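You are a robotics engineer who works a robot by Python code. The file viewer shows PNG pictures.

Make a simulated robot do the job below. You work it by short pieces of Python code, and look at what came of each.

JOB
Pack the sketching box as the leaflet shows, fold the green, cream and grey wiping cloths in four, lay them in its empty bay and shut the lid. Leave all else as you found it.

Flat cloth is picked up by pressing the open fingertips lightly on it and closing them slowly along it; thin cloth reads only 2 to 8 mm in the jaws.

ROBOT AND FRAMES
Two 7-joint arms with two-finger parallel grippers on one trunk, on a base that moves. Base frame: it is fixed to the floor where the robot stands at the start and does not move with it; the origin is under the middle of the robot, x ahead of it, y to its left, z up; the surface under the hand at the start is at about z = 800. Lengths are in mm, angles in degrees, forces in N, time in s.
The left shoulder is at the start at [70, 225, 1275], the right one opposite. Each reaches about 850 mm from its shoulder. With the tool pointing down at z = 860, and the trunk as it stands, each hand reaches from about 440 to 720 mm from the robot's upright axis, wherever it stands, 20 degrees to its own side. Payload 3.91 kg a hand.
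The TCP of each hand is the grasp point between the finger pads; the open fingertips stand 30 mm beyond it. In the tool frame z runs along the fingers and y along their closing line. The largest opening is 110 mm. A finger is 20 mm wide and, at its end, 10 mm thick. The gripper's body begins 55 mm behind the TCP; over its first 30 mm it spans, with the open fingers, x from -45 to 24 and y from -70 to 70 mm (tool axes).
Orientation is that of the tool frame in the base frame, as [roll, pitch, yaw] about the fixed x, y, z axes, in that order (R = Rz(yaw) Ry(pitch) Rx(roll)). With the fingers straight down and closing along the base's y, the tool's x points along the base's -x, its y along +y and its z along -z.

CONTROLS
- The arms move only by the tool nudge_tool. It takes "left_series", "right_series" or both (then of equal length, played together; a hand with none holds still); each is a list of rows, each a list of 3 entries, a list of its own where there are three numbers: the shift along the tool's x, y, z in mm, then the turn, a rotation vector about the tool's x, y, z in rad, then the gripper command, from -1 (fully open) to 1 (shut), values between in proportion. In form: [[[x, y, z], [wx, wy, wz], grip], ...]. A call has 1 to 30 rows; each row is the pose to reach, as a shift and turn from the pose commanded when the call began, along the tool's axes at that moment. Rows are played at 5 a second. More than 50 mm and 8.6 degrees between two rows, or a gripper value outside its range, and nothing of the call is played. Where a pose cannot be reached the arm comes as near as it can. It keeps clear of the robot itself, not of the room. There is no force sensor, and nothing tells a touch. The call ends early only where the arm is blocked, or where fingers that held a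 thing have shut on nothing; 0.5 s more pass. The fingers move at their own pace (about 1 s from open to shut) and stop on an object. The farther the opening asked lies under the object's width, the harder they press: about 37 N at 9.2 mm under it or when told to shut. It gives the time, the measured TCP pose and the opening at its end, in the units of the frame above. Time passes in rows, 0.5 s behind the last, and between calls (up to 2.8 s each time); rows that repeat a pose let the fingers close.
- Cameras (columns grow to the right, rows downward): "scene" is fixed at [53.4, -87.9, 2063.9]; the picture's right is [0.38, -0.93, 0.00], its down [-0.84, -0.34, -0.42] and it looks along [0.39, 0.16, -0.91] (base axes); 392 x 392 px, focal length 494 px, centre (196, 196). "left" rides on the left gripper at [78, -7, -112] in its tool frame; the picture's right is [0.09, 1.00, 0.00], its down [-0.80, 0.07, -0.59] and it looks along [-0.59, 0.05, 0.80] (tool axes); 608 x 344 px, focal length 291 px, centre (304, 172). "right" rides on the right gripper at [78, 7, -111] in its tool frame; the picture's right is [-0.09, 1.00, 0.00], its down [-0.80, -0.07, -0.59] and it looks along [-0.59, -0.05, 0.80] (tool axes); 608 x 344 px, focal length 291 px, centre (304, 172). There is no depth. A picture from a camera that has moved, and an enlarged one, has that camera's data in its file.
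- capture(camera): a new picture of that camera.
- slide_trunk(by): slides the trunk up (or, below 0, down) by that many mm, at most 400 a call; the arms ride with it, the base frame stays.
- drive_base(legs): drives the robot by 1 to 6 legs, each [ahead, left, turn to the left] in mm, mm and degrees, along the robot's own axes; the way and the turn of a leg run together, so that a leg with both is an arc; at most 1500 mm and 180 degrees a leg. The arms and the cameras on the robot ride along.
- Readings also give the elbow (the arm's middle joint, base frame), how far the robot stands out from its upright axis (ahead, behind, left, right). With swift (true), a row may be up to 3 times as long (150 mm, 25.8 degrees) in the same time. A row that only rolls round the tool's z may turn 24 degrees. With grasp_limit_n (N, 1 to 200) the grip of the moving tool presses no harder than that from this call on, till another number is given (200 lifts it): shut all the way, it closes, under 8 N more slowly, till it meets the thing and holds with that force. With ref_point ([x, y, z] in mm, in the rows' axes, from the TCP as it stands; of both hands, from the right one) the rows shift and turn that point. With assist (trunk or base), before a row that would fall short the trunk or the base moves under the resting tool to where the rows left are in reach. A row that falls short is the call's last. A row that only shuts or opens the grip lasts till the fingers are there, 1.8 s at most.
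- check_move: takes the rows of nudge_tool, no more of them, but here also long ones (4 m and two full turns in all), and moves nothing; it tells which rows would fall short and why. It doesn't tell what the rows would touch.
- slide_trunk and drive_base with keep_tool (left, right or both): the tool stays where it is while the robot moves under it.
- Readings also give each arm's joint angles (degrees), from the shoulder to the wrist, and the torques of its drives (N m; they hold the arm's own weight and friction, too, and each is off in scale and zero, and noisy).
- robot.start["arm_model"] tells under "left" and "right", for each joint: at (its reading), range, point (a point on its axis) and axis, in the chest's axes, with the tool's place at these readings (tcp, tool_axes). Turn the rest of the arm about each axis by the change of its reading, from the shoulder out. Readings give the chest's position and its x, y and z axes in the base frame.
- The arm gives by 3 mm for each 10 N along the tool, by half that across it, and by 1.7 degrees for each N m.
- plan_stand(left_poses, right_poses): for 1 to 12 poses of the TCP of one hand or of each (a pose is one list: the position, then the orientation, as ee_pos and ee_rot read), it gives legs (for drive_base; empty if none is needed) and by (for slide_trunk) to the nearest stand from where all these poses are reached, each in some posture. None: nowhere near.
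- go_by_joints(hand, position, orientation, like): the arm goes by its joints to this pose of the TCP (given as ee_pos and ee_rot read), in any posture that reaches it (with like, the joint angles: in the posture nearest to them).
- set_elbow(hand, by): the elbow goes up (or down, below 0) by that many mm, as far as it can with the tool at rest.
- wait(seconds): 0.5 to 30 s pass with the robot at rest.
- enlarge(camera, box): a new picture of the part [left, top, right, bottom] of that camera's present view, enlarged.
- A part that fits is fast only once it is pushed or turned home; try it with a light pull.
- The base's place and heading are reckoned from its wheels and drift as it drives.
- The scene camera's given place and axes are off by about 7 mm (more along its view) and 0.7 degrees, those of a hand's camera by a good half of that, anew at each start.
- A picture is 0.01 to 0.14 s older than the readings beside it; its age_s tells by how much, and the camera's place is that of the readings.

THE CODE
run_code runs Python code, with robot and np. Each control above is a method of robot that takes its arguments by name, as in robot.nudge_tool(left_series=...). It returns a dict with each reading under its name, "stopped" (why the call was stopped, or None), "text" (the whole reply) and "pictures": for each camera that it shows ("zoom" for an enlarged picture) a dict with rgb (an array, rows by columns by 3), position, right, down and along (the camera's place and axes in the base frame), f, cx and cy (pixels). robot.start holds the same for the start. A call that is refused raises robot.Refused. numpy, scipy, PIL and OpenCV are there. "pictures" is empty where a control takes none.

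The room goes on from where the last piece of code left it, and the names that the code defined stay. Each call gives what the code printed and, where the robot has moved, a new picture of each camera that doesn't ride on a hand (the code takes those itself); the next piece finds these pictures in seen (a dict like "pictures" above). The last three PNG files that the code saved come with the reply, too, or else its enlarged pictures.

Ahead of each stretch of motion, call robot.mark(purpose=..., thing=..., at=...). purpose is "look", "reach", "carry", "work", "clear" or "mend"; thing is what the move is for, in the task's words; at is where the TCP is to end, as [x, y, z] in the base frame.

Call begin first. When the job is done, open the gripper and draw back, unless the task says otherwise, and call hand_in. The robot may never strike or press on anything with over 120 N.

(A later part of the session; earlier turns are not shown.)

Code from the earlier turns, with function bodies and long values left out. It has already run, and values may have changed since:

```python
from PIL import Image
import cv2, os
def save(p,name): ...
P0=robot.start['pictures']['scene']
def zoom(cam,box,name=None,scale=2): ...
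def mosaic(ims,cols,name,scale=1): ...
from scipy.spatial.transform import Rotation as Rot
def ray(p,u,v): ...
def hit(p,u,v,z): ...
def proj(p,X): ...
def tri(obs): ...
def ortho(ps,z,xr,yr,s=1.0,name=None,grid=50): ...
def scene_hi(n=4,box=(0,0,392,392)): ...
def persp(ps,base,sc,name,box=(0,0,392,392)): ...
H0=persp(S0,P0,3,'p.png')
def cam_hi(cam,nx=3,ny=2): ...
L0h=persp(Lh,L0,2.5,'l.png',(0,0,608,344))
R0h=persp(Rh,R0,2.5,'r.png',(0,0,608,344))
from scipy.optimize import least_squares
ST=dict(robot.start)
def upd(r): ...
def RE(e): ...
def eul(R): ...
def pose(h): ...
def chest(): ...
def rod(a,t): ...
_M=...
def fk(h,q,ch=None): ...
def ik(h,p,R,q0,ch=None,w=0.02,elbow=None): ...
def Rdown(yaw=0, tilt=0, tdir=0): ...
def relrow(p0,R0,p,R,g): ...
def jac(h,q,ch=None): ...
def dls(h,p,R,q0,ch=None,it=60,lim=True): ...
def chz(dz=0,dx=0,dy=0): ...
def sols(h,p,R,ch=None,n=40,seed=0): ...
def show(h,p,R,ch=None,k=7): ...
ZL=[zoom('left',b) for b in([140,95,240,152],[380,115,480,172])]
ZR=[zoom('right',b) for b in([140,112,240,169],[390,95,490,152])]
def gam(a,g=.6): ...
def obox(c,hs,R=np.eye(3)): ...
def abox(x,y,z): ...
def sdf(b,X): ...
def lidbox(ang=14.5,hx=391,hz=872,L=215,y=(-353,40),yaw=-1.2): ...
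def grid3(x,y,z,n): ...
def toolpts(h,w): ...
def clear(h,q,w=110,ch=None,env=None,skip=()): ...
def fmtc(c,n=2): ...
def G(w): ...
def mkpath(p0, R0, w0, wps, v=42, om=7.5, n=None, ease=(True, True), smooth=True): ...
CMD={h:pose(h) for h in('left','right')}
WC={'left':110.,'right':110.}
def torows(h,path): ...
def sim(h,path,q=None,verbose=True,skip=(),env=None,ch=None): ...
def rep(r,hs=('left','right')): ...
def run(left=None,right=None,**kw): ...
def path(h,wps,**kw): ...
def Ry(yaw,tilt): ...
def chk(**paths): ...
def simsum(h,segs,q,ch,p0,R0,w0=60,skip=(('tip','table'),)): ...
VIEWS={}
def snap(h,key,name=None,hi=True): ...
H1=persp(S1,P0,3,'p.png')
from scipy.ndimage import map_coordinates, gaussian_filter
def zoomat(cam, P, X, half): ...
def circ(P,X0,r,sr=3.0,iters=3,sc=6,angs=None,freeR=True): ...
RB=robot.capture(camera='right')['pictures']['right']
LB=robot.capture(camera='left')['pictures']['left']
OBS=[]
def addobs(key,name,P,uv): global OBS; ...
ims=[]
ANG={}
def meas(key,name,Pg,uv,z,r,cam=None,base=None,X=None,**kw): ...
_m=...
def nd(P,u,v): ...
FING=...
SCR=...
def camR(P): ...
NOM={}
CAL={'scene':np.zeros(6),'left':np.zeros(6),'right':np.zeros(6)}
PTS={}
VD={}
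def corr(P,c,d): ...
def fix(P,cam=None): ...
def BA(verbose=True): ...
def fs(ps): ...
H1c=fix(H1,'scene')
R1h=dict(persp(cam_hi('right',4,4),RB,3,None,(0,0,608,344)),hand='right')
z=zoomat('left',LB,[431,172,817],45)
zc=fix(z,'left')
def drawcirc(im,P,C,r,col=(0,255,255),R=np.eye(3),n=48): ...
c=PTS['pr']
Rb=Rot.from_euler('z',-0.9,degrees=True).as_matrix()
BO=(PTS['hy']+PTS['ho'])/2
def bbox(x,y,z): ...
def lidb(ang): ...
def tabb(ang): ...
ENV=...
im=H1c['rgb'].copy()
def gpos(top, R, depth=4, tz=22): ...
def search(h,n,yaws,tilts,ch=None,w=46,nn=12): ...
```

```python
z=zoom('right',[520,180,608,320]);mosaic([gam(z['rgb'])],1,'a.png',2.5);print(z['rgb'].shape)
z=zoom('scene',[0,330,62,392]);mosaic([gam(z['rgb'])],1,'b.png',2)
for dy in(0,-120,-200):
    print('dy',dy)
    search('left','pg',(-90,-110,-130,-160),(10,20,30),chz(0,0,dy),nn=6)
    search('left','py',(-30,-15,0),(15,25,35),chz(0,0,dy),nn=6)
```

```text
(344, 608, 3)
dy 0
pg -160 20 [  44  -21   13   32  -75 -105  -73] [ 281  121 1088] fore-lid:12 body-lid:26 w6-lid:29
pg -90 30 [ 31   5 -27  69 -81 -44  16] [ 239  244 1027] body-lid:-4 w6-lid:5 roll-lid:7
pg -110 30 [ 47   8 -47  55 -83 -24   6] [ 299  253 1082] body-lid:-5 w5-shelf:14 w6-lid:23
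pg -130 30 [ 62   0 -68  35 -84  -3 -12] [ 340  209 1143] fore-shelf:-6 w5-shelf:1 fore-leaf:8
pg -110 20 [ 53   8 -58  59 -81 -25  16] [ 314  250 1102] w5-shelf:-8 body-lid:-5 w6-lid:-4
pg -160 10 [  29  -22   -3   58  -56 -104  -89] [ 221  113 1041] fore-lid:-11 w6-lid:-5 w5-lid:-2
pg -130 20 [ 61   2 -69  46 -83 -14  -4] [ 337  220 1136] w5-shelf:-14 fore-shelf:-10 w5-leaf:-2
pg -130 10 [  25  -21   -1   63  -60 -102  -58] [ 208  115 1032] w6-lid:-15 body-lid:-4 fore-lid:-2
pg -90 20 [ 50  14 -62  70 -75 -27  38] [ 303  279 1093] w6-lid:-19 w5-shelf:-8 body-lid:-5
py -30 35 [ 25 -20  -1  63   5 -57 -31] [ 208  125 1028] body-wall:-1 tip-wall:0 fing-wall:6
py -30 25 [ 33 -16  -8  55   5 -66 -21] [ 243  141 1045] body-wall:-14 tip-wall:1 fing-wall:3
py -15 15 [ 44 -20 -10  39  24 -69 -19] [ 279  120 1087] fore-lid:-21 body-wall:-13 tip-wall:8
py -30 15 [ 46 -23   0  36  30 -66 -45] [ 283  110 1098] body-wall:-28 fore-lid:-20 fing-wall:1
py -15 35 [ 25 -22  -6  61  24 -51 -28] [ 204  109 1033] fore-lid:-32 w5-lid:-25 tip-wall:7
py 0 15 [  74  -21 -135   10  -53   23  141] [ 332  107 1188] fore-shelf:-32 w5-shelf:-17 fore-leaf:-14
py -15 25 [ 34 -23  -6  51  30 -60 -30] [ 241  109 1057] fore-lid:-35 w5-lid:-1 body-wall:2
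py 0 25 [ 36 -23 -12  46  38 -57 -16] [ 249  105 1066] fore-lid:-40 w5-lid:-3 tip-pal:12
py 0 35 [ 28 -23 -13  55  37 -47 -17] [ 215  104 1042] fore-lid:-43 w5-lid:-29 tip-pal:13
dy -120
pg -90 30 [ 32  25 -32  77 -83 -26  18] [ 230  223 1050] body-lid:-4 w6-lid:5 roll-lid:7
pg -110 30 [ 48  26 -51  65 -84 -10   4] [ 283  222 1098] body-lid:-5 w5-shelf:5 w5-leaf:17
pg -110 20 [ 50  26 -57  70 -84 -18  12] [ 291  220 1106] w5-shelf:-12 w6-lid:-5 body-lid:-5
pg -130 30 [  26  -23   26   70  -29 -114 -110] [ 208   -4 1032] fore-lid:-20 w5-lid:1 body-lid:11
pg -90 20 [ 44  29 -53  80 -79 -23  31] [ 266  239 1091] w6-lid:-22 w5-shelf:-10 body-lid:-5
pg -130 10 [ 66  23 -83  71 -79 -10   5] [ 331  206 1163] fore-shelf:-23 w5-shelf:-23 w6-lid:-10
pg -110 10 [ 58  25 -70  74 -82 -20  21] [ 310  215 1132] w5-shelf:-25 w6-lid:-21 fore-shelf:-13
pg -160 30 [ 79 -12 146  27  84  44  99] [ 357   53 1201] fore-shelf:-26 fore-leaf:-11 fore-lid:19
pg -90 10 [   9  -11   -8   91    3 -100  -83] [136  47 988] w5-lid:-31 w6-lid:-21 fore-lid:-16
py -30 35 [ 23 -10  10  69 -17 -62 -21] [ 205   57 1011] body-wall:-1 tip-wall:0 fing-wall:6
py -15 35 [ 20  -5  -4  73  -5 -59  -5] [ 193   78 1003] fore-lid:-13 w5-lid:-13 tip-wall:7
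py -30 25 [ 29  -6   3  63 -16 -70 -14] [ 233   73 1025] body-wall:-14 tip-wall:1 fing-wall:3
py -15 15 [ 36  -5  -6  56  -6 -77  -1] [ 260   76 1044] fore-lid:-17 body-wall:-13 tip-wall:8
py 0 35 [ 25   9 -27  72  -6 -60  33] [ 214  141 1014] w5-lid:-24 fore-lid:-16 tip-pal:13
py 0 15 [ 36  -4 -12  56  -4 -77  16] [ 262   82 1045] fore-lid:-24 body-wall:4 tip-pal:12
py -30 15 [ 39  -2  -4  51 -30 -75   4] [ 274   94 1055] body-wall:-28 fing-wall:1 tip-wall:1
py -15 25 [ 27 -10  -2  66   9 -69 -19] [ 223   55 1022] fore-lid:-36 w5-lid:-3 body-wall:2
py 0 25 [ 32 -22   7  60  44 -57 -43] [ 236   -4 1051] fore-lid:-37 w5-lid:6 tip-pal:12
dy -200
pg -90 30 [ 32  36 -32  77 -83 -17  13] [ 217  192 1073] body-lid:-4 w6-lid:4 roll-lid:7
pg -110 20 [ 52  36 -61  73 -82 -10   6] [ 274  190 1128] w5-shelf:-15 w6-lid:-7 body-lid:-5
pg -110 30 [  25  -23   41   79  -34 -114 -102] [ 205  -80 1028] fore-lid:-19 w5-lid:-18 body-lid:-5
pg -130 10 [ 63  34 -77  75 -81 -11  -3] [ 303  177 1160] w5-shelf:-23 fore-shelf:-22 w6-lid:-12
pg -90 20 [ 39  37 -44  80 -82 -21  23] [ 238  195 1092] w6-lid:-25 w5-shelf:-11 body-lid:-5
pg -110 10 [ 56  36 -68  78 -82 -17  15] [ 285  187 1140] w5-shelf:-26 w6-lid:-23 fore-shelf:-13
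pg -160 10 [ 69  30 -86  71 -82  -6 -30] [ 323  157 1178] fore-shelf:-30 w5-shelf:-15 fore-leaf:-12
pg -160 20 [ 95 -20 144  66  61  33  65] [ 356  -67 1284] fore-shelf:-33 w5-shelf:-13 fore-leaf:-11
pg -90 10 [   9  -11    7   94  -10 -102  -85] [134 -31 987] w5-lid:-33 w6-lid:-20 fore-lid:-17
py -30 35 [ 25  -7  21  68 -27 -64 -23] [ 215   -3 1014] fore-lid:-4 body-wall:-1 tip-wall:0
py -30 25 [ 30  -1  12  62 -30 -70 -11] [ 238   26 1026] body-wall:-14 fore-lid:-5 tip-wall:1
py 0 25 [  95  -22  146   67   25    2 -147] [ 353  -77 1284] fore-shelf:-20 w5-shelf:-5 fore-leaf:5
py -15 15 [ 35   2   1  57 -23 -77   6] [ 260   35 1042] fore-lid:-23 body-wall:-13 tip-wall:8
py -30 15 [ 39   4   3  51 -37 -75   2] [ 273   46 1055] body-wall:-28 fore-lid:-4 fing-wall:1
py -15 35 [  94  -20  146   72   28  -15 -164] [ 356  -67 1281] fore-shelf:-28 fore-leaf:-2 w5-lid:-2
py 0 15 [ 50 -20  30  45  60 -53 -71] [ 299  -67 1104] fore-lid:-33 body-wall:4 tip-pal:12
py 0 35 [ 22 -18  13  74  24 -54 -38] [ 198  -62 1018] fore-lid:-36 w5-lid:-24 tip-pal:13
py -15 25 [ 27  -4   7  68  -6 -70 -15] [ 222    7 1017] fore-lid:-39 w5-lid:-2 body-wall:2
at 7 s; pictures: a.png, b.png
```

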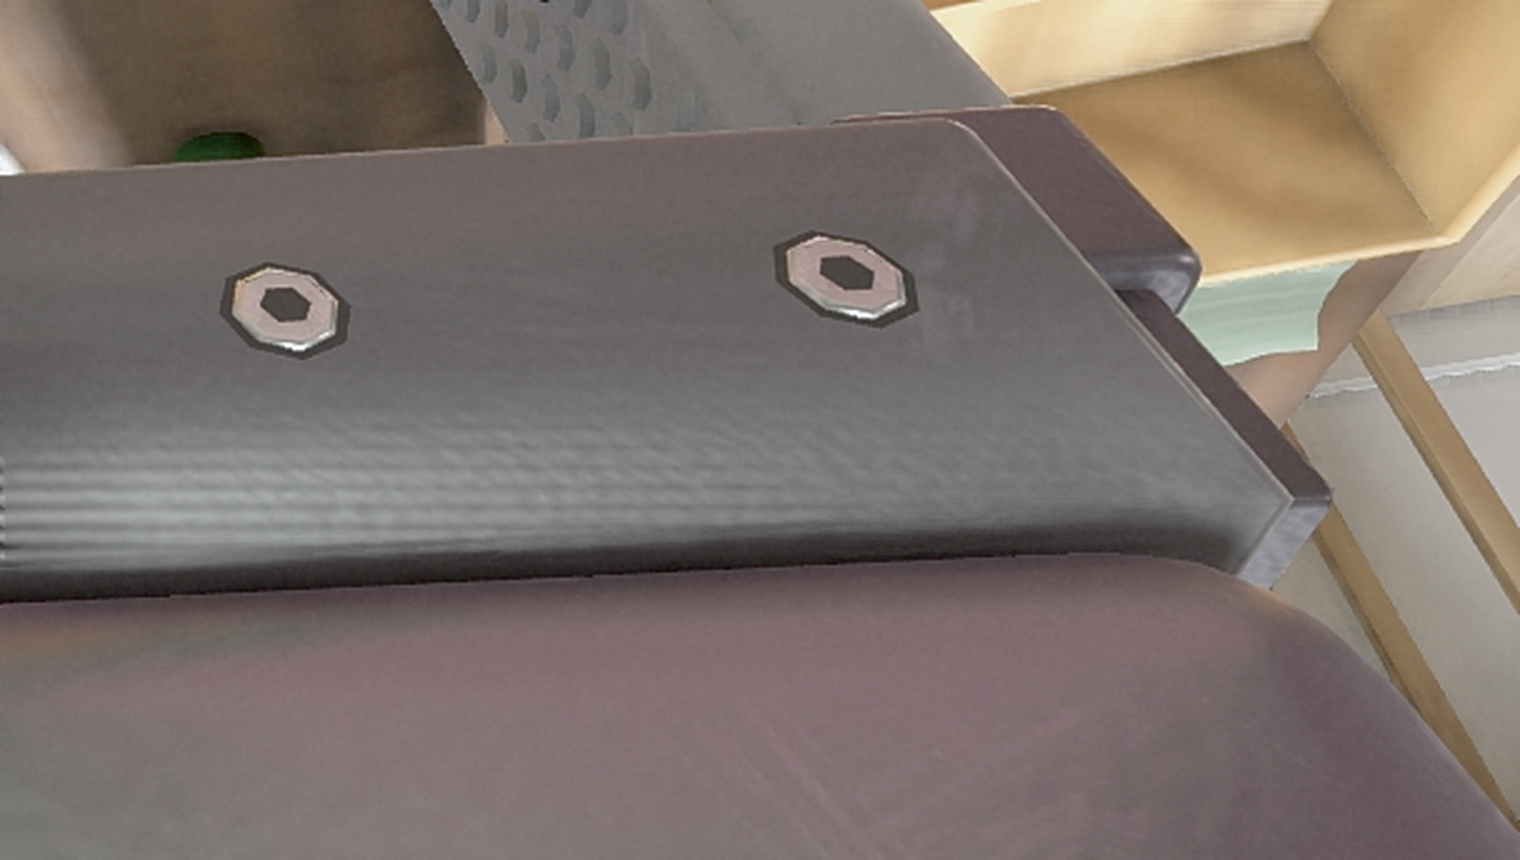

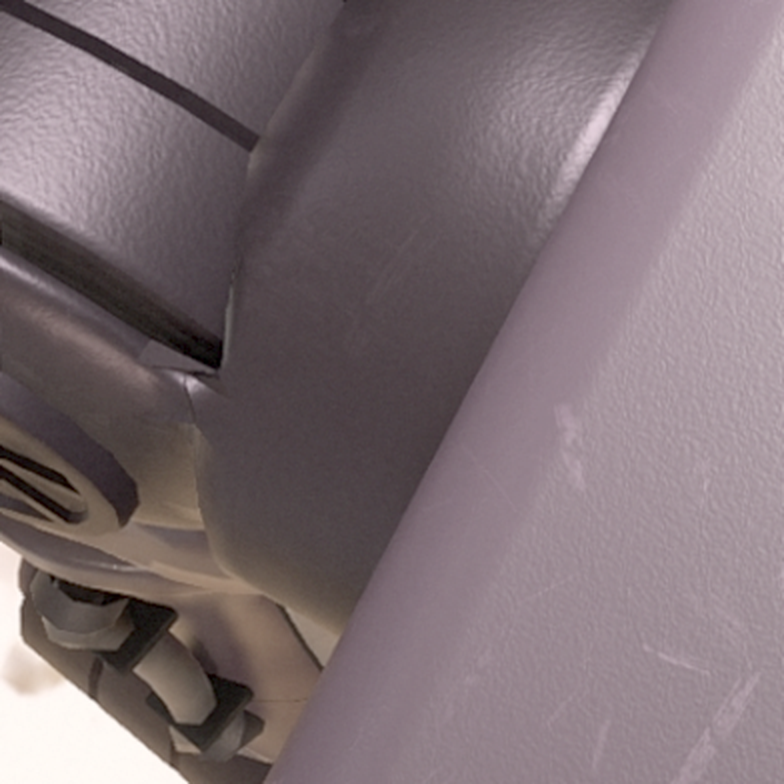

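```python
from scipy.optimize import minimize
print(ST['stands out'])
ENV['tab']=obox(BO+Rb@[66,89.5,874]+(Rb@rod([0,1,0],np.radians(16)))@[0,0,219],[6,31,10],Rb@rod([0,1,0],np.radians(16)))
_TP={}
def spheres(h,q,w,ch=None):
    p,R,pts,ax=fk(h,q,ch)
    if (h,int(w)) not in _TP:
        t=toolpts(h,int(w));_TP[h,int(w)]=(np.vstack(list(t.values())),sum([[k]*len(v) for k,v in t.items()],[]))
    T,lab=_TP[h,int(w)]
    X=np.vstack([p+T@R.T,p+np.array([[0,0,-120],[0,0,-150]])@R.T,pts[5]+np.outer([-22,0,22],ax[5]),pts[4]+np.outer([-22,0,22],ax[4]),np.linspace(pts[3],pts[4],12),pts[3][None],np.linspace(pts[2],pts[3],6)])
    r=np.r_[np.zeros(len(T)),[45]*2,[48]*6,[42]*12,65,[52]*6]
    return p,R,pts,X,r,lab+['roll']*2+['w6']*3+['w5']*3+['fore']*12+['elb']+['upper']*6,len(T)
def packenv(env): return (np.array([b[0] for b in env.values()]),np.array([b[1] for b in env.values()]),np.array([b[2] for b in env.values()]),list(env))
def sdfall(E,X):
    d=np.abs(np.einsum('bni,bij->bnj',X[None]-E[0][:,None],E[2]))-E[1][:,None]
    return np.linalg.norm(np.maximum(d,0),axis=-1)+np.minimum(d.max(-1),0)
def optgrasp(h,top,q0,ch,env,w=42,sign=1,tmax=34,want=35,yawr=None):
    E=packenv(env);L=_M[h]['lim']
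    def f(q):
        p,R,pts,X,r,lab,nt=spheres(h,q,w,ch);D=sdfall(E,X)-r
        tilt=np.degrees(np.arcsin(np.clip(-R[2,0],-1,1)))*sign
        wt=np.array([8 if l in('tip','fing') else 18 if l in('body','cam') else want for l in lab])
        yaw=np.degrees(np.arctan2(-R[0,1],R[1,1]))
        e=[3*(p-gpos(top,R)),[600*R[2,1],5*max(0,tilt-tmax),5*max(0,12-tilt),0 if yawr is None else 5*max(0,abs((yaw-yawr[0]+180)%360-180)-yawr[1])],np.maximum(wt-D,0).max(1),.5*np.maximum(0,6-(q-L[:,0])),.5*np.maximum(0,6-(L[:,1]-q))]
        return np.concatenate(e)
    s=least_squares(f,np.clip(q0,L[:,0]+1,L[:,1]-1),bounds=(L[:,0],L[:,1]),x_scale=10,max_nfev=80);q=s.x
    p,R,pts,_=fk(h,q,ch)
    print('  cost%.0f yaw%.0f tilt%.0f'%(s.cost,np.degrees(np.arctan2(-R[0,1],R[1,1])),np.degrees(np.arcsin(-R[2,0]))),'e%.1f'%np.linalg.norm(p-gpos(top,R)),q.round().astype(int),pts[3].round().astype(int),fmtc(clear(h,q,w,ch,env=env),4));return q
def envx(*ex): return {k:v for k,v in ENV.items() if k not in ex}
for dy,dz in((0,-40),(0,0),(0,40),(100,0),(100,40)):
    print('dy,dz',dy,dz);ch=chz(dz,0,dy)
    optgrasp('right',PTS['py'],[81,2,-119,48,-38,2,125],ch,envx('py','table'))
    optgrasp('right',PTS['pg'],[86,2,-133,50,-54,52,-3],ch,envx('pg','table'))
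    optgrasp('right',PTS['po'],[85,25,-115,60,-75,25,-45],ch,envx('po','table'))
for dy,dz in((0,0),(0,-80),(-100,0)):
    print('left dy,dz',dy,dz);ch=chz(dz,0,dy)
    optgrasp('left',PTS['py'],[25,-10,-1,63,-15,-57,-11],ch,envx('py','table'))
    optgrasp('left',PTS['pg'],[44,-21,13,32,-75,-105,-73],ch,envx('pg','table'))
    optgrasp('left',PTS['pg'],[47,8,-47,55,-83,-24,6],ch,envx('pg','table'))
    optgrasp('left',PTS['pg'],[47,8,-47,55,-83,-24,166],ch,envx('pg','table'),sign=-1)
    optgrasp('left',PTS['pg'],[34,-11,3,42,-65,-95,100],ch,envx('pg','table'),sign=-1)
```

```text
[560.0, 260.0, 320.0, 600.0]
dy,dz 0 -40
  cost673 yaw19 tilt24 e1.3 [  92   -1 -133   56  -36    7  140] [ 370 -203 1234] body-wall:-3 tip-wall:7 fing-wall:11 w5-lid:15
  cost251 yaw163 tilt27 e1.5 [  93   -1 -136   55  -57   54  -12] [ 370 -203 1237] fore-tab:20 fore-lid:22 w5-lid:22 w5-shelf:26
  cost47 yaw173 tilt26 e0.8 [  90   25 -125   62  -79   34  -50] [ 349 -336 1226] fore-lid:26 fing-bottle:30 fore-tab:34 body-lid:35
dy,dz 0 0
  cost596 yaw17 tilt25 e1.3 [  84   -2 -128   48  -38    2  135] [ 366 -197 1233] body-wall:-1 tip-wall:7 fing-wall:13 w5-shelf:16
  cost181 yaw160 tilt27 e1.2 [  86   -2 -134   48  -59   50  -14] [ 368 -198 1241] fore-tab:22 fore-lid:24 w5-lid:24 w5-shelf:26
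  cost18 yaw172 tilt27 e0.5 [  84   22 -124   55  -78   34  -52] [ 352 -320 1236] fore-lid:29 fing-bottle:30 fore-tab:35 body-lid:35
dy,dz 0 40
  cost583 yaw18 tilt26 e0.9 [  76   -3 -123   40  -36   -1  126] [ 357 -191 1232] body-wall:0 tip-wall:7 fing-wall:13 w5-shelf:15
  cost151 yaw156 tilt27 e1.2 [  79   -4 -134   40  -58   49  -14] [ 361 -190 1246] fore-tab:23 w5-lid:25 fore-lid:25 w5-shelf:29
  cost7 yaw175 tilt23 e0.3 [  79   22 -122   54  -73   27  -53] [ 347 -322 1253] fing-bottle:31 fore-lid:32 w6-lid:32 body-lid:33
dy,dz 100 0
  cost514 yaw16 tilt26 e1.6 [  87   14 -128   62  -33   -1  130] [ 364 -182 1248] body-wall:1 tip-wall:7 fing-wall:13 w5-shelf:16
  cost36 yaw158 tilt30 e0.6 [  86    9 -137   50  -62   54  -24] [ 367 -156 1242] fore-lid:28 w5-shelf:32 fore-tab:32 fore-shelf:36
  cost64 yaw163 tilt22 e1.1 [  84   37 -120   56  -77   28  -54] [ 319 -289 1238] body-lid:18 fore-lid:25 w6-lid:25 fing-bottle:31
dy,dz 100 40
  cost494 yaw16 tilt26 e1.5 [  79   13 -122   55  -32   -4  122] [ 358 -177 1247] body-wall:2 tip-wall:7 fing-wall:13 w5-shelf:15
  cost26 yaw152 tilt27 e0.5 [  82   11 -135   51  -55   47  -16] [ 363 -167 1263] body-lid:30 fore-lid:30 w5-lid:30 w5-shelf:31
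  cost41 yaw161 tilt23 e0.9 [  75   31 -114   43  -78   26  -60] [ 324 -265 1238] body-lid:18 fore-lid:27 w6-lid:27 fing-bottle:31
left dy,dz 0 0
  cost10 yaw-16 tilt34 e0.4 [ 45   9 -53  60 -31 -47  65] [ 288  259 1071] tip-wall:7 tip-pal:9 body-wall:14 fing-wall:16
  cost0 yaw-139 tilt34 e0.0 [ 49 -17  26  22 -75 -99 -61] [ 299  146 1098] body-lid:23 fing-pal:37 tip-pal:42 w6-wall:50
  cost147 yaw-115 tilt35 e2.1 [ 50   6 -46  46 -84 -18  -4] [ 308  242 1092] body-lid:7 w5-shelf:26 fing-pal:31 fore-shelf:35
  cost144 yaw61 tilt-36 e2.4 [ 54   5 -52  41 -84 -12 172] [ 320  234 1108] body-lid:21 w5-shelf:23 fore-shelf:25 cam-lid:27
  cost249 yaw19 tilt-17 e3.0 [ 49 -18   1  25 -84 -93 118] [ 300  134 1105] cam-lid:-2 fore-lid:18 w6-lid:22 body-lid:46
left dy,dz 0 -80
  cost0 yaw-13 tilt34 e0.0 [ 39   5 -36  71 -32 -65  55] [272 239 973] tip-wall:9 tip-pal:9 fing-wall:18 body-wall:18
  cost24 yaw-163 tilt32 e1.5 [  65  -17   35    2  -78 -115  -69] [ 340  146 1090] w6-wall:32 cam-wall:33 fore-lid:34 cam-py:42
  cost300 yaw-113 tilt36 e2.9 [ 58  15 -58  64 -84  -2  15] [ 326  286 1049] body-lid:6 w5-shelf:19 fing-pal:30 w5-leaf:31
  cost867 yaw46 tilt-37 e5.1 [ 75   4 -87  43 -84  26 172] [ 361  227 1119] fore-shelf:6 w5-shelf:19 fore-leaf:21 cam-lid:27
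  cost3156 yaw159 tilt-13 e3.4 [  17  -19  -15   88  -64 -105 -121] [171 121 932] w6-lid:-43 roll-lid:-40 w5-lid:-35 fore-lid:-21
left dy,dz -100 0
  cost23 yaw-18 tilt34 e0.5 [ 37  19 -39  68 -36 -45  55] [ 254  211 1053] tip-wall:7 tip-pal:9 body-wall:12 fing-wall:15
  cost9 yaw-151 tilt34 e0.1 [ 59  -4  23   3 -84 -97 -68] [ 336  112 1136] fore-lid:34 body-lid:36 w6-wall:36 fing-pal:41
  cost288 yaw-113 tilt36 e2.9 [ 50  22 -53  56 -84  -4  -3] [ 295  223 1101] body-lid:6 w5-shelf:20 fore-shelf:28 fing-pal:30
  cost297 yaw61 tilt-36 e3.3 [ 54  21 -60  52 -84   1 172] [ 309  216 1116] w5-shelf:18 fore-shelf:18 body-lid:20 cam-lid:27
  cost1052 yaw49 tilt-35 e4.6 [  28  -23   26   65  -23 -114   65] [ 218   17 1038] fore-lid:-8 w5-lid:15 cam-lid:25 fing-pal:33
at 7 s; pictures: none, as the robot has not moved
```

```python
Rc=fix(VIEWS['R0'])
for zb in(803,805,807,809):
    C,rr,im,res=circ(Rc,[*PTS['hg'][:2],zb],16,sr=2,angs=(60,170),freeR=False);print(zb,(C-PTS['hg'])[:2].round(2),res)
C,rr,im,res=circ(Rc,PTS['hg'],16,sr=1.2);print(C,rr)
print(tri([(fix(VIEWS['L0']),976,268),(H1c,607,836)]))
def clear(h,q,w=110,ch=None,env=None,skip=()):
    E=packenv(env or ENV);p,R,pts,X,r,lab,nt=spheres(h,q,max(w,0),ch);D=sdfall(E,X)-r;lab=np.array(lab);out=[]
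    for k in set(lab):
        d=D[:,lab==k].min(1)
        out+=[(float(a),str(k),n) for a,n in zip(d,E[3]) if (k,n) not in skip]
    out.sort();return out
def toolpts(h,w):
    s=-7 if h=='left' else 7
    cam=np.array([78,s,-112])+grid3((-17,17),(-17,17),(-2,28),(3,3,2))@np.array([[.8,0,.59],[0,1,0],[.59,0,-.8]])
    return {'tip':np.vstack([grid3((-10,10),(k*w/2,k*(w/2+10)),(10,30),(2,2,3)) for k in(1,-1)]),
     'fing':np.vstack([grid3((-11,11),(k*w/2,k*(w/2+19)),(-55,8),(2,2,6)) for k in(1,-1)]),
     'body':np.vstack([grid3((-45,24),(-70,70),(-120,-55),(4,8,4)),grid3((-25,20),(-w/2-27,w/2+27),(-80,-55),(2,2,2))]),'cam':cam}
_TP.clear()
def W(C,yaw,tilt,w): R=Ry(yaw,tilt);return (gpos(C,R),R,w)
def up(C,dz,dx=0,dy=0): return np.array(C)+[dx,dy,dz]
C=PTS['pp']
pa=path('right',[W(up(C,70,-25,-30),35,18,52),W(up(C,28),20,18,46),W(C,20,18,46)])
q=sim('right',pa,env=envx('pp'));chk(right=pa)
Hc=np.r_[PTS['hp'][:2],840]
wp=[W(up(C,50,-5,-10),20,18,0),W([540,-440,915],15,18,0),W([385,-440,925],5,18,0),W([312,-335,922],0,18,0),W(up(Hc,55),0,18,0),W(up(Hc,24),0,18,0)]
pb_=mkpath(*pa[-1][:2],30,[(a,b,30) for a,b,c in wp]);sim('right',pb_,q,env=envx('pp'));chk(right=pa+pb_);
```

```text
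803 [-1.42  0.34] 0.6300321304754366
805 [-2.18 -0.68] 0.5046415040278731
807 [-2.62 -1.56] 0.6930388207111529
809 [-2.09 -2.19] 0.38033002105134806
[ 355.5096497  -309.03364212  820.98962056] 15.914263453318863
(array([389.52322115,  18.64626827, 812.21325217]), [0.39942017466401114, 0.39942017466400814])
0 [ 504 -457  984] q [  93   71 -102   74  -73   19   29] e0 elbz1279 body-lid:49 fing-lid:62
1 [ 528 -434  972] q [  91   68 -101   75  -69   17   40] e0 elbz1274 body-lid:32 fing-lid:53
2 [ 549 -413  958] q [  88   65 -100   75  -65   14   50] e0 elbz1268 body-lid:34 fing-lid:58
3 [ 568 -394  943] q [ 86  61 -99  74 -61  11  60] e0 elbz1261 body-lid:36 w6-lid:55
4 [ 584 -375  927] q [ 83  58 -98  73 -59   7  69] e0 elbz1252 w6-lid:37 body-lid:42
5 [ 599 -357  910] q [ 81  54 -98  71 -56   4  77] e0 elbz1242 w6-lid:28 body-wall:39
6 [ 612 -340  891] q [ 78  50 -97  68 -54   0  85] e0 elbz1230 w6-lid:29 tip-pb:33
7 [ 614 -338  867] q [ 75  48 -97  66 -52  -1  88] e0 elbz1219 tip-pb:12 fore-lid:29
8 [ 614 -338  851] q [ 74  47 -98  64 -50  -1  87] e0 elbz1212 tip-pb:9 fing-pb:13
['every row is in reach']
0 [ 613 -340  873] q [ 76  49 -97  67 -52  -1  88] e0 elbz1222 tip-pb:23 w6-lid:33
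1 [ 605 -355  907] q [ 79  53 -96  71 -56  -1  88] e0 elbz1237 w6-lid:24 cam-lid:34
2 [ 587 -388  919] q [ 80  59 -96  75 -57   0  88] e0 elbz1245 w6-lid:27 cam-lid:48
3 [ 565 -420  926] q [ 81  65 -96  78 -57   0  86] e0 elbz1250 body-lid:39 w6-lid:44
4 [ 534 -442  932] q [ 81  72 -95  84 -58   0  87] e0 elbz1256 body-lid:34 roll-lid:56
5 [ 495 -442  936] q [ 80  79 -95  94 -57  -3  91] e0 elbz1261 body-lid:22 roll-lid:49
6 [ 455 -441  939] q [ 79  86 -95 103 -57  -6  94] e0 elbz1267 body-lid:15 roll-lid:51
7 [ 416 -441  941] q [ 79  94 -96 110 -56  -7  96] e0 elbz1274 body-lid:13 fing-lid:50
8 [ 376 -440  942] q [ 78 101 -97 118 -54  -9  98] e0 elbz1282 body-lid:38 fing-lid:56
9 [ 346 -417  942] q [ 77 105 -98 126 -53 -13 102] e0 elbz1287 tip-lid:55 tip-rw:56
10 [ 326 -383  941] q [ 76 106 -99 133 -53 -18 108] e0 elbz1288 tip-rw:40 tip-lid:60
11 [ 310 -347  940] q [  76  104 -101  139  -54  -24  115] e0 elbz1286 tip-rw:40 fing-rw:60
12 [ 299 -313  925] q [  74   99 -104  141  -51  -31  120] e0 elbz1280 tip-rw:25 fing-rw:45
13 [ 297 -308  897] q [  70   96 -108  138  -43  -35  116] e0 elbz1274 tip-rw:12 fing-rw:17
14 [ 297 -308  881] q [  69   94 -110  136  -39  -36  114] e0 elbz1270 fing-rw:3 tip-l1:7
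['every row is in reach']
at 7 s; pictures: scene
```

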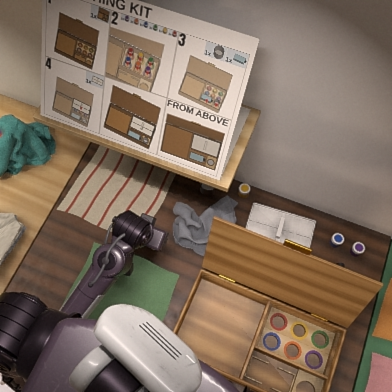

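```python
def run(left=None,right=None,**kw):
    ps={h:list(p) for h,p in(('left',left),('right',right)) if p}
    n=max(len(p) for p in ps.values())
    for h in ps: ps[h]+= [ps[h][-1]]*(n-len(ps[h]))
    for i in range(0,n,30):
        r=upd(robot.nudge_tool(**{h+'_series':torows(h,p[i:i+30]) for h,p in ps.items()},**kw))
        for h,p in ps.items():
            CMD[h]=p[i:i+30][-1][:2];WC[h]=p[i:i+30][-1][2]
        extra=[l for l in r['text'].split('\n') if l.split(':')[0] not in robot.start and not l.startswith('at ') and 'allow a turn' not in l]
        if extra: print('!!',extra)
        if r['stopped'] or any('short' in l for l in extra):
            for h in ps: CMD[h]=pose(h)
            break
    rep(r,ps.keys());return r
def grip(pa,w=0): return pa+[(pa[-1][0],pa[-1][1],w)]
def base(h): return robot.capture(camera=h)['pictures'][h]
def zfix(h,X,half=45,B=None):
    B=B or base(h);z=zoomat(h,fix(B,h),X,half);return fix(z,h)
def potfit(h,Cg,Rg,B=None,r=11.46):
    # 3D centre of the coloured disc (from its size), plane normal taken as vertical
    P=zfix(h,Cg,45,B);C,rr,im,res=circ(P,Cg,r,sr=3.0);o=P['position'];C=o+(C-o)*r/rr
    C,rr,im,res=circ(P,C,r,sr=1.0);C=o+(C-o)*r/rr
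    return C,P,res
C=PTS['pp']
pa=path('right',[W(up(C,70,-25,-30),35,13,52),W(up(C,28),20,12,46),W(C,20,12,46)])
robot.mark(purpose='reach',thing='purple paint pot',at=pa[-1][0].round().tolist())
run(right=grip(pa),grasp_limit_n=18)
Cm,P,res=potfit('right',C,None);print(Cm.round(2),C.round(2),res)
p,R=pose('right');print('in tool',(R.T@(Cm-p)).round(2))
im=gam(P['rgb'],.8).copy();drawcirc(im,P,Cm,11.46);drawcirc(im,P,up(Cm,-34.3),14.5,(0,255,0));mosaic([im],1,'a.png',2)
```

```text
t 11.2 stopped None
right [615.3, -336.5, 851.5] [179.9, 11.8, -160.1] w 29.4 q [ 76  42 -98  58 -58   1  87] elb [299.0, -410.0, 1213.0] err [-0.4  0.6 -0.3]
[ 619.48 -334.93  834.15] [ 619.96 -335.49  834.29] 0.0017283554003473256
in tool [-0.82  0.03 17.9 ]
at 11 s; pictures: scene, a.png
```

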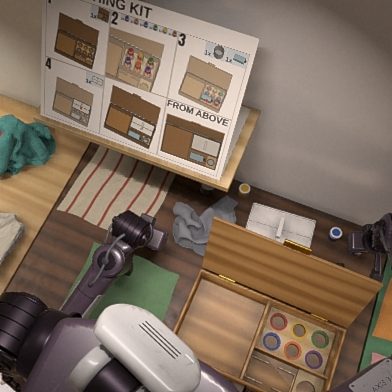

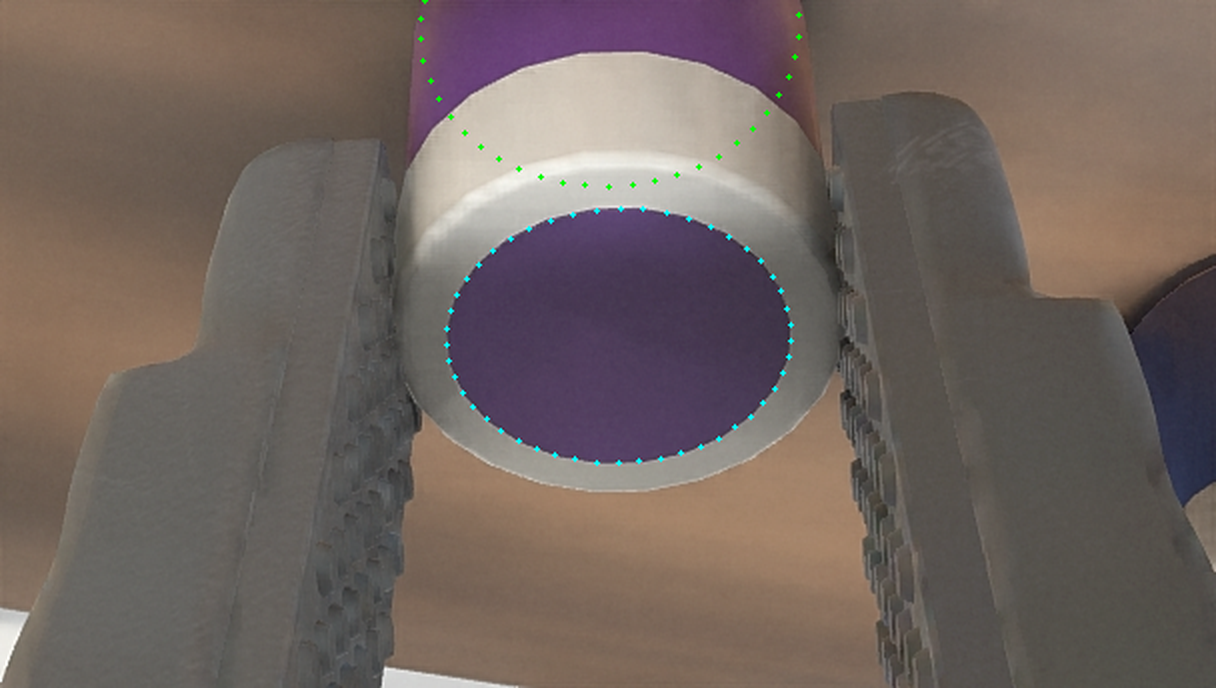

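```python
INH={'right':R.T@(Cm-p)}
def WH(h,C,yaw,tilt,w=0): R=Ry(yaw,tilt);return (np.array(C,float)-R@INH[h],R,w)
def hole(n,z=840): return np.r_[PTS[n][:2],z]
Hc=hole('hp')
wp=[WH('right',c,y,12) for c,y in((up(C,50,-5,-10),20),([545,-448,912],15),([385,-450,922],5),([310,-335,920],0),(up(Hc,55),0),(up(Hc,23),0))]
pa=path('right',wp)
def simq(h,pa,w=None,env=None,q=None,skip=()):
    q=np.array(ST[h+'_joint angles'] if q is None else q,float);worst={};me=0;L=_M[h]['lim'];mm=1e9
    for i,(p,R,ww) in enumerate(pa):
        q,e=dls(h,p,R,q);me=max(me,e);m=np.minimum(q-L[:,0],L[:,1]-q)
        if m.min()<mm: mm=m.min();mj=(i,m.argmin()+1)
        for d,k,n in clear(h,q,max(ww,w or 0),env=env,skip=skip)[:8]:
            if d<worst.get((k,n),(1e9,))[0]: worst[k,n]=(d,i)
    print(h,len(pa),'rows q',q.round().astype(int),'elb',fk(h,q)[2][3].round(),'err%.1f'%me,'lim%.0f@%d j%d'%(mm,*mj),'|',' '.join('%s-%s:%.0f@%d'%(*k,*v) for k,v in sorted(worst.items(),key=lambda a:a[1])[:7]));return q
del ENV['pp']
simq('right',pa,30);r=chk(right=pa)
def align(h,hn,name='a.png',zr=821):
    B=base(h);p,R=pose(h);Cg=p+R@INH[h]
    Cm,P,res=potfit(h,Cg,None,B);Hg=PTS[hn]
    P2=zfix(h,(Hg+up(Cg,-34))/2,55,B);a=np.degrees(np.arctan2(*(P2['position']-Hg)[[1,0]]))
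    Hm,rr,im,res2=circ(P2,Hg,22,sr=2.5,angs=(a-85,a+85),freeR=False)
    print('pot',Cm.round(2),'in tool',(R.T@(Cm-p)).round(2),'ring',Hm.round(2),round(res2,2),'model',Hg.round(2),'ring-pot',(Hm-Cm)[:2].round(2))
    im=gam(P2['rgb'],.8).copy();drawcirc(im,P2,Hm,22);drawcirc(im,P2,Hm,16,(255,255,0));drawcirc(im,P2,up(Cm,-34.3),14,(0,255,0));drawcirc(im,P2,Cm,11.46);mosaic([im],1,name,2)
    return Cm,Hm,P2
if 'every row' in r['text']:
    robot.mark(purpose='carry',thing='purple paint pot',at=(pa[-1][0]-[0,0,23]).round().tolist())
    run(right=pa);Cm,Hm,P2=align('right','hp')
```

```text
right 15 rows q [  72   90 -107  134  -52  -31  123] elb [  89. -523. 1262.] err0.0 lim6@12 j4 | fing-rw:4@14 tip-l1:6@14 tip-rw:12@14 tip-dx:18@14 body-lid:21@7 tip-pb:22@0 fing-l1:25@14
['every row is in reach']
t 14.7 stopped None
right [298.9, -306.9, 880.9] [180.0, 11.9, -180.0] w 29.4 q [  70   89 -106  134  -52  -31  124] elb [90.0, -525.0, 1262.0] err [-0.6  0.7  0.6]
pot [ 303.42 -306.72  863.74] in tool [-0.89  0.18 17.73] ring [ 306.79 -306.94  820.97] 0.64 model [ 303.99 -307.54  820.97] ring-pot [ 3.36 -0.22]
at 15 s; pictures: scene, a.png
```

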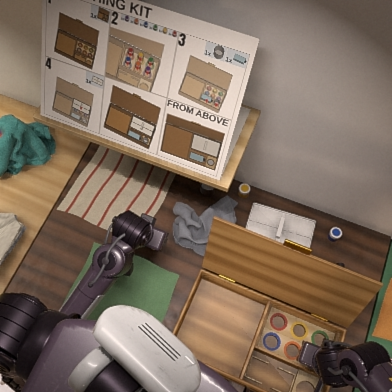

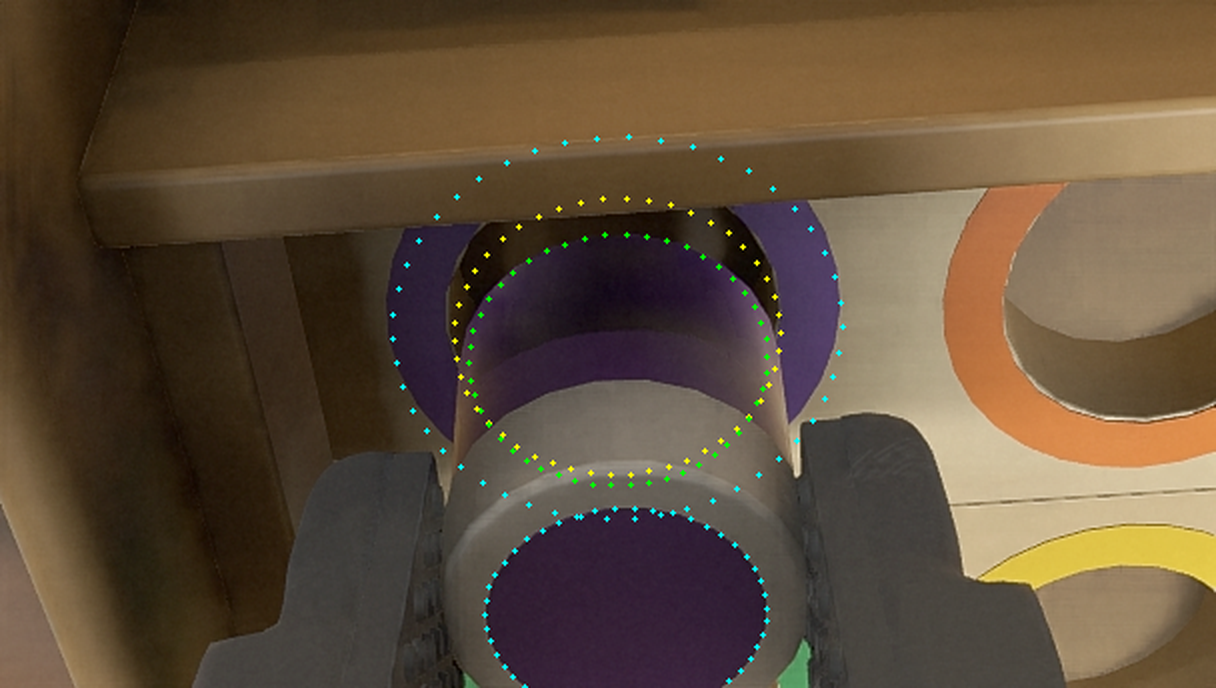

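```python
RINGS=['hp','ho','hb','hg','hy','hr']
HUE=dict(hp=270,ho=20,hb=220,hg=135,hy=45,hr=358)
def ringpts(P,n,C=None,r=22,sr=2.5):
    C=PTS[n] if C is None else C;img=gaussian_filter(P['rgb'].astype(np.float32),(.8,.8,0))
    th=np.radians(np.arange(0,360,3));rs=np.arange(r-sr-2,r+sr+2,.1)
    X=np.stack([C[0]+np.outer(np.cos(th),rs),C[1]+np.outer(np.sin(th),rs),np.full((len(th),len(rs)),C[2])],-1);uv=proj(P,X)-.5
    V=np.stack([map_coordinates(img[...,k],[uv[...,1],uv[...,0]],order=1,mode='nearest') for k in range(3)],-1).astype(np.float32)
    g=np.linalg.norm(np.gradient(gaussian_filter(V,(0,1.5,0)),axis=1),axis=-1);g[:,:20]=0;g[:,-20:]=0;j=g.argmax(1);i=np.arange(len(th))
    hsv=cv2.cvtColor(np.clip(V/255,0,1),cv2.COLOR_RGB2HSV);a=hsv[i,np.maximum(j-12,0)];b=hsv[i,np.minimum(j+12,len(rs)-1)]
    dh=lambda x,y:np.abs((x-y+180)%360-180)
    ok=(dh(a[:,0],HUE[n])<(25 if n not in('ho','hy') else 11))&(a[:,1]>.3)&(dh(b[:,0],38)<16)&(b[:,1]<.6)&(b[:,1]>.12)&(j>20)&(j<len(rs)-21)
    if n in('ho','hy'): ok&=a[:,1]>b[:,1]+.18
    ok&=(uv[...,0].min(1)>1)&(uv[...,1].min(1)>1)&(uv[...,0].max(1)<img.shape[1]-2)&(uv[...,1].max(1)<img.shape[0]-2)
    return X[i,j][ok]
def boxfit(h,B=None,rings=RINGS,pot=None,name='a.png'):
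    B=B or base(h);Bf=fix(B,h);o=Bf['position'];D={}
    for n in rings:
        u=proj(Bf,PTS[n])
        if not(-20<u[0]<628 and -20<u[1]<300): continue
        X=ringpts(zfix(h,PTS[n],55,B),n)
        if len(X)>6: D[n]=X
    def f(x):
        e=[]
        for n,X in D.items():
            Y=o+(X-o)*((821+x[2]-o[2])/(X[:,2]-o[2]))[:,None];c=BO+rod([0,0,1],np.radians(x[3]))@(PTS[n]-BO)
            e.append(np.linalg.norm(Y[:,:2]-c[:2]-x[:2],axis=1)-22)
        return np.r_[np.concatenate(e),.2*x[2],1*x[3]]
    s=least_squares(f,np.zeros(4),loss='cauchy',f_scale=.2);x=s.x
    out={n:np.r_[(BO+rod([0,0,1],np.radians(x[3]))@(PTS[n]-BO))[:2]+x[:2],821+x[2]] for n in RINGS}
    print('box offset',x.round(2),{n:len(v) for n,v in D.items()},'res',np.median(np.abs(s.fun)).round(2))
    if name:
        P=fix(robot.enlarge(camera=h,box=[130,20,480,218])['pictures']['zoom'],h);im=gam(P['rgb'],.8).copy()
        for n in RINGS: drawcirc(im,P,out[n],22)
        if pot is not None: drawcirc(im,P,pot,11.46);drawcirc(im,P,up(pot,-34.3),14,(0,255,0))
        mosaic([im],1,name,2)
    return out
RO=boxfit('right',pot=Cm);print(RO['hp'].round(2),(RO['hp']-Cm).round(2))
P=zfix('right',up(PTS['ho'],-8),50)
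for zb in(802,804,806,808,810):
    C_,rr,im,res=circ(P,[*RO['ho'][:2],zb],16,sr=1.5,angs=(-20,70),freeR=False);print(zb,(C_-RO['ho'])[:2].round(2),round(res,2))
```

```text
box offset [ 0.11  0.31 -0.27  0.02] {'hp': 42, 'ho': 85, 'hb': 84, 'hg': 53, 'hy': 70, 'hr': 120} res 0.06
[ 304.12 -307.24  820.73] [  0.7   -0.51 -43.  ]
802 [2.45 0.7 ] 0.14
804 [ 1.97 -0.24] 0.26
806 [ 0.5  -0.86] 0.23
808 [-0.91 -0.56] 0.09
810 [1.43 0.06] 0.54
at 15 s; pictures: a.png
```

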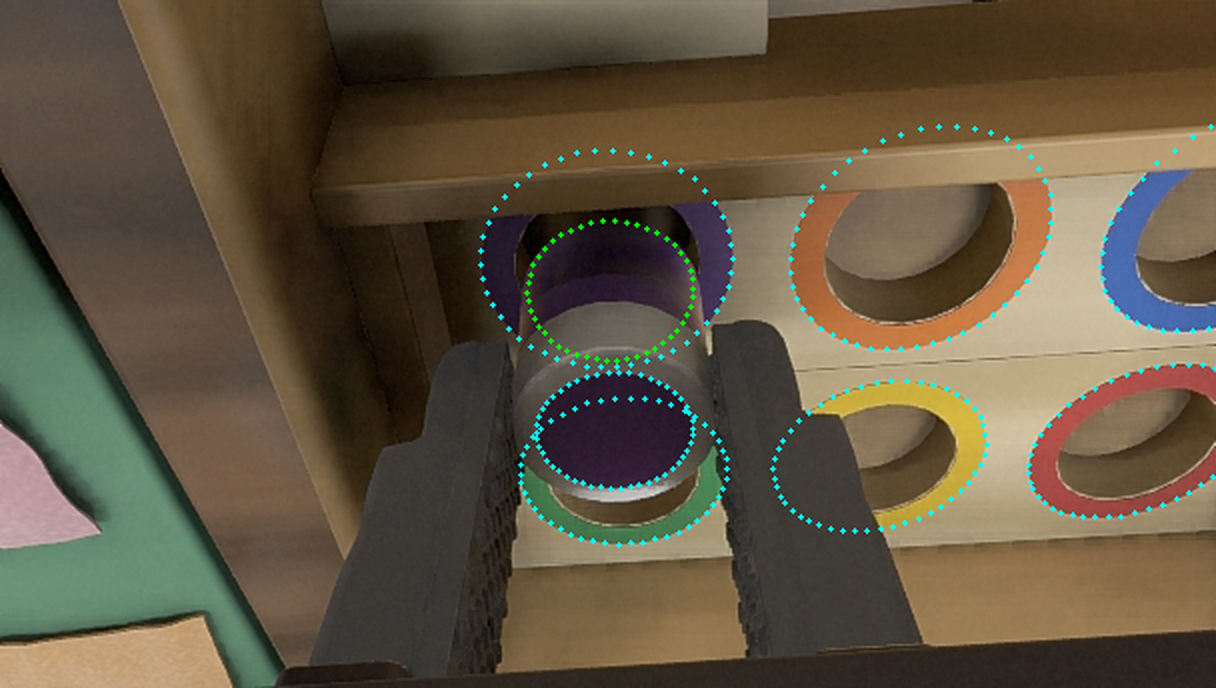

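```python
def lower(h,Cm,Ht,ztop=841.2,k=.8):
    p,R=CMD[h];d=(Ht-Cm)*k;dz=ztop-Cm[2]
    return [(p+[d[0],d[1],dz*f],R,0) for f in(.15,.4,.65,.88,1)]
def seated(h,name='a.png'):
    B=base(h);p,R=pose(h);Cm,P,res=potfit(h,p+R@INH[h],None,B);print('pot',Cm.round(2),'in tool',(R.T@(Cm-p)).round(2),'was',INH[h].round(2))
    P=robot.enlarge(camera=h,box=[130,20,480,218])['pictures']['zoom'];mosaic([gam(P['rgb'],.8)],1,name,1.5);return Cm
run(right=lower('right',Cm,RO['hp']));seated('right')
```

```text
t 15.9 stopped None
right [299.3, -307.4, 859.4] [180.0, 11.9, -180.0] w 29.4 q [  68   87 -108  131  -47  -33  121] elb [100.0, -524.0, 1257.0] err [-0.7  0.6  1.6]
pot [ 303.81 -307.21  842.32] in tool [-0.89  0.19 17.64] was [-0.82  0.03 17.9 ]
at 16 s; pictures: scene, a.png
```

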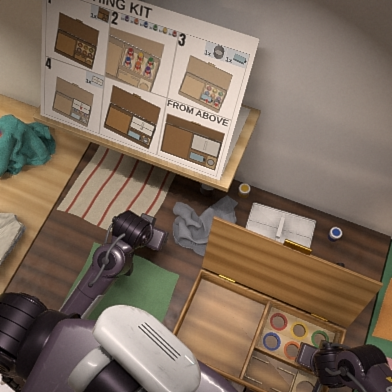

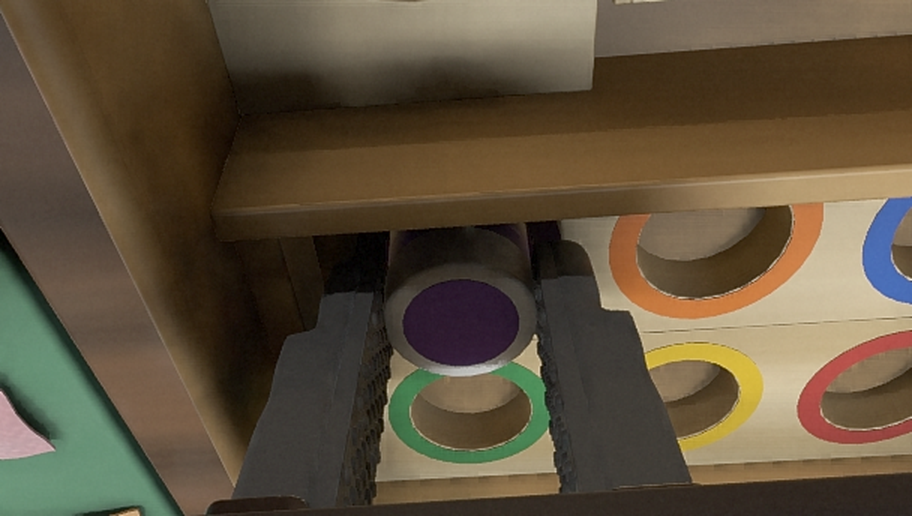

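```python
ENV['in_p']=obox([*PTS['hp'][:2],825],[14,14,17])
def release(h,w=35,dz=45):
    p,R=CMD[h];return [(p+[0,0,.8],R,w),(p+[0,0,10],R,w),(p+[0,0,dz],R,w)]
def cont(pa,wps,**kw): return pa+mkpath(*pa[-1],wps,**kw)
C=PTS['po']
rel=release('right')
pa=cont(rel,[W([345,-385,935],22,12,46),W([420,-455,945],65,14,50),W([520,-435,945],120,20,50),W([525,-330,915],165,26,50),W(up(C,38,12,-5),172,27,48),W(C,172,27,48)],om=8.2,ease=(False,True))
q=sim('right',pa,env=envx('po','in_p'));chk(right=pa[:30]);
```

```text
0 [ 300 -308  859] q [  68   87 -108  130  -46  -32  120] e0 elbz1257 fing-rw:0 tip-l1:2
1 [ 300 -308  868] q [  69   88 -107  131  -48  -32  121] e0 elbz1260 fing-rw:0 tip-l1:2
2 [ 300 -308  903] q [  73   91 -103  136  -57  -29  126] e0 elbz1268 tip-rw:10 fing-rw:24
3 [ 314 -340  926] q [  76   97 -100  134  -60  -20  113] e0 elbz1277 tip-rw:26 fing-rw:47
4 [ 329 -369  945] q [ 79 100 -97 130 -63 -12 100] e0 elbz1280 tip-rw:45 tip-lid:62
5 [ 344 -391  953] q [ 80 100 -95 124 -64  -7  88] e0 elbz1280 tip-rw:54 tip-lid:58
6 [ 359 -411  957] q [ 80  99 -94 119 -65  -2  77] e0 elbz1279 tip-lid:55 body-lid:61
7 [ 373 -429  959] q [ 80  97 -93 112 -66   2  65] e0 elbz1278 tip-lid:59 body-lid:64
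8 [ 387 -444  961] q [ 80  94 -92 106 -68   5  54] e0 elbz1276 tip-lid:66 body-lid:68
9 [ 402 -455  962] q [ 81  91 -91 100 -70   8  44] e0 elbz1273 body-lid:71 tip-lid:73
10 [ 416 -460  962] q [ 81  87 -91  94 -72  10  34] e0 elbz1270 body-lid:72 tip-lid:77
11 [ 433 -459  962] q [ 81  82 -91  88 -75  13  24] e0 elbz1267 body-lid:71 tip-lid:77
12 [ 451 -458  962] q [ 82  76 -91  81 -78  15  14] e0 elbz1264 body-lid:70 tip-lid:79
13 [ 471 -456  962] q [ 84  70 -92  72 -81  17   4] e0 elbz1262 body-lid:72 tip-lid:83
14 [ 490 -453  962] q [ 85  63 -95  63 -84  19  -7] e0 elbz1262 body-lid:75 tip-lid:88
15 [ 506 -450  962] q [  90   56 -105   54  -84   26  -17] e0 elbz1272 body-lid:80 tip-lid:95
16 [ 518 -446  962] q [  93   49 -115   46  -84   34  -27] e0 elbz1279 w6-wall:84 body-lid:84
17 [ 524 -441  962] q [  94   42 -125   40  -84   43  -37] e0 elbz1281 w6-wall:69 w5-wall:74
18 [ 527 -432  960] q [  94   35 -135   35  -84   52  -45] e0 elbz1280 w6-wall:56 w5-wall:56
19 [ 530 -416  956] q [  93   30 -142   33  -84   59  -52] e0 elbz1275 w5-wall:42 w6-wall:44
20 [ 532 -396  951] q [  92   25 -147   31  -84   63  -58] e1 elbz1269 w5-wall:31 w6-wall:33
21 [ 533 -372  944] q [  90   21 -147   29  -84   63  -65] e2 elbz1261 cam-wall:19 w5-wall:22
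22 [ 534 -346  935] q [  88   16 -147   27  -84   62  -72] e3 elbz1251 cam-wall:6 w6-wall:13
23 [ 531 -315  925] q [  90   15 -147   35  -84   60  -67] e0 elbz1261 cam-wall:15 w6-wall:16
24 [ 515 -278  913] q [  91   19 -133   45  -84   46  -61] e0 elbz1266 w5-wall:29 cam-wall:29
25 [ 496 -248  893] q [  89   21 -127   54  -81   39  -55] e0 elbz1261 body-lid:38 tip-bottle:44
26 [ 484 -241  866] q [  86   21 -126   55  -78   36  -52] e0 elbz1246 tip-table:35 body-lid:35
27 [ 480 -240  850] q [  84   21 -126   54  -77   36  -52] e0 elbz1237 tip-table:19 fing-bottle:27
['every row is in reach']
at 16 s; pictures: scene
```

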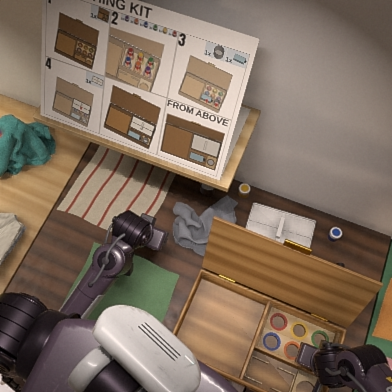

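```python
pa=cont(rel,[W([335,-380,925],22,11,46),W([395,-440,930],70,10,50),W([470,-420,925],128,14,50),W([490,-335,900],163,21,50),W(up(C,38,8,-5),172,25,48),W(C,172,25,48)],om=8.4,ease=(False,True))
q=sim('right',pa,env=envx('po','in_p'));chk(right=pa[:30]);
```

```text
0 [ 300 -308  859] q [  68   87 -108  130  -46  -32  120] e0 elbz1257 fing-rw:0 tip-l1:2
1 [ 300 -308  868] q [  69   88 -107  131  -48  -32  121] e0 elbz1260 fing-rw:0 tip-l1:2
2 [ 300 -308  903] q [  73   91 -103  136  -57  -29  126] e0 elbz1268 tip-rw:10 fing-rw:24
3 [ 312 -340  923] q [  76   97 -100  133  -59  -20  112] e0 elbz1277 tip-rw:23 fing-rw:44
4 [ 324 -368  938] q [ 78 100 -97 130 -62 -13  99] e0 elbz1280 tip-rw:38 fing-rw:59
5 [ 335 -387  943] q [ 78 100 -96 125 -64  -8  88] e0 elbz1280 tip-rw:43 tip-bw:63
6 [ 346 -403  945] q [ 79  98 -95 120 -65  -4  77] e0 elbz1279 tip-rw:50 tip-lid:62
7 [ 357 -417  946] q [ 79  97 -94 116 -66  -1  66] e0 elbz1278 tip-rw:57 tip-lid:63
8 [ 367 -429  947] q [ 79  95 -93 111 -68   2  56] e0 elbz1276 body-lid:64 tip-rw:65
9 [ 378 -438  947] q [ 79  92 -93 106 -70   4  46] e0 elbz1274 body-lid:65 tip-lid:70
10 [ 389 -443  948] q [ 80  89 -92 102 -72   5  37] e0 elbz1271 body-lid:63 tip-lid:73
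11 [ 400 -443  948] q [ 80  86 -92  98 -74   7  28] e0 elbz1268 body-lid:59 tip-lid:72
12 [ 412 -443  947] q [ 80  82 -92  94 -75   8  19] e0 elbz1266 body-lid:55 roll-lid:71
13 [ 424 -441  947] q [ 81  79 -92  89 -78  10  10] e0 elbz1263 body-lid:52 roll-lid:66
14 [ 437 -438  946] q [ 82  75 -93  85 -80  11   1] e0 elbz1261 body-lid:49 roll-lid:62
15 [ 449 -435  945] q [ 82  71 -94  80 -81  12  -8] e0 elbz1260 body-lid:46 roll-lid:59
16 [ 460 -431  944] q [ 83  67 -95  75 -83  13 -17] e0 elbz1259 body-lid:44 roll-lid:56
17 [ 469 -427  943] q [ 85  63 -98  71 -84  14 -26] e0 elbz1261 body-lid:43 roll-lid:53
18 [ 477 -420  941] q [  89   58 -105   67  -84   18  -34] e0 elbz1268 body-lid:42 roll-lid:50
19 [ 485 -406  937] q [  91   53 -110   64  -84   21  -41] e0 elbz1272 body-lid:37 roll-lid:44
20 [ 492 -385  931] q [  91   47 -114   61  -84   24  -47] e0 elbz1273 body-lid:33 roll-lid:37
21 [ 496 -359  923] q [  91   42 -116   59  -84   26  -52] e0 elbz1271 body-lid:31 roll-lid:36
22 [ 497 -329  915] q [  90   36 -118   58  -84   28  -56] e0 elbz1268 body-lid:30 w6-lid:36
23 [ 495 -289  907] q [  89   32 -117   59  -84   28  -54] e0 elbz1263 body-lid:25 w6-lid:37
24 [ 489 -250  894] q [  87   27 -117   59  -84   28  -53] e0 elbz1254 body-lid:28 w6-lid:37
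25 [ 482 -240  866] q [  84   25 -118   57  -81   28  -53] e0 elbz1238 body-lid:31 tip-table:35
26 [ 479 -240  850] q [  82   25 -118   56  -80   27  -53] e0 elbz1229 tip-table:19 fing-bottle:28
['every row is in reach']
at 16 s; pictures: scene
```

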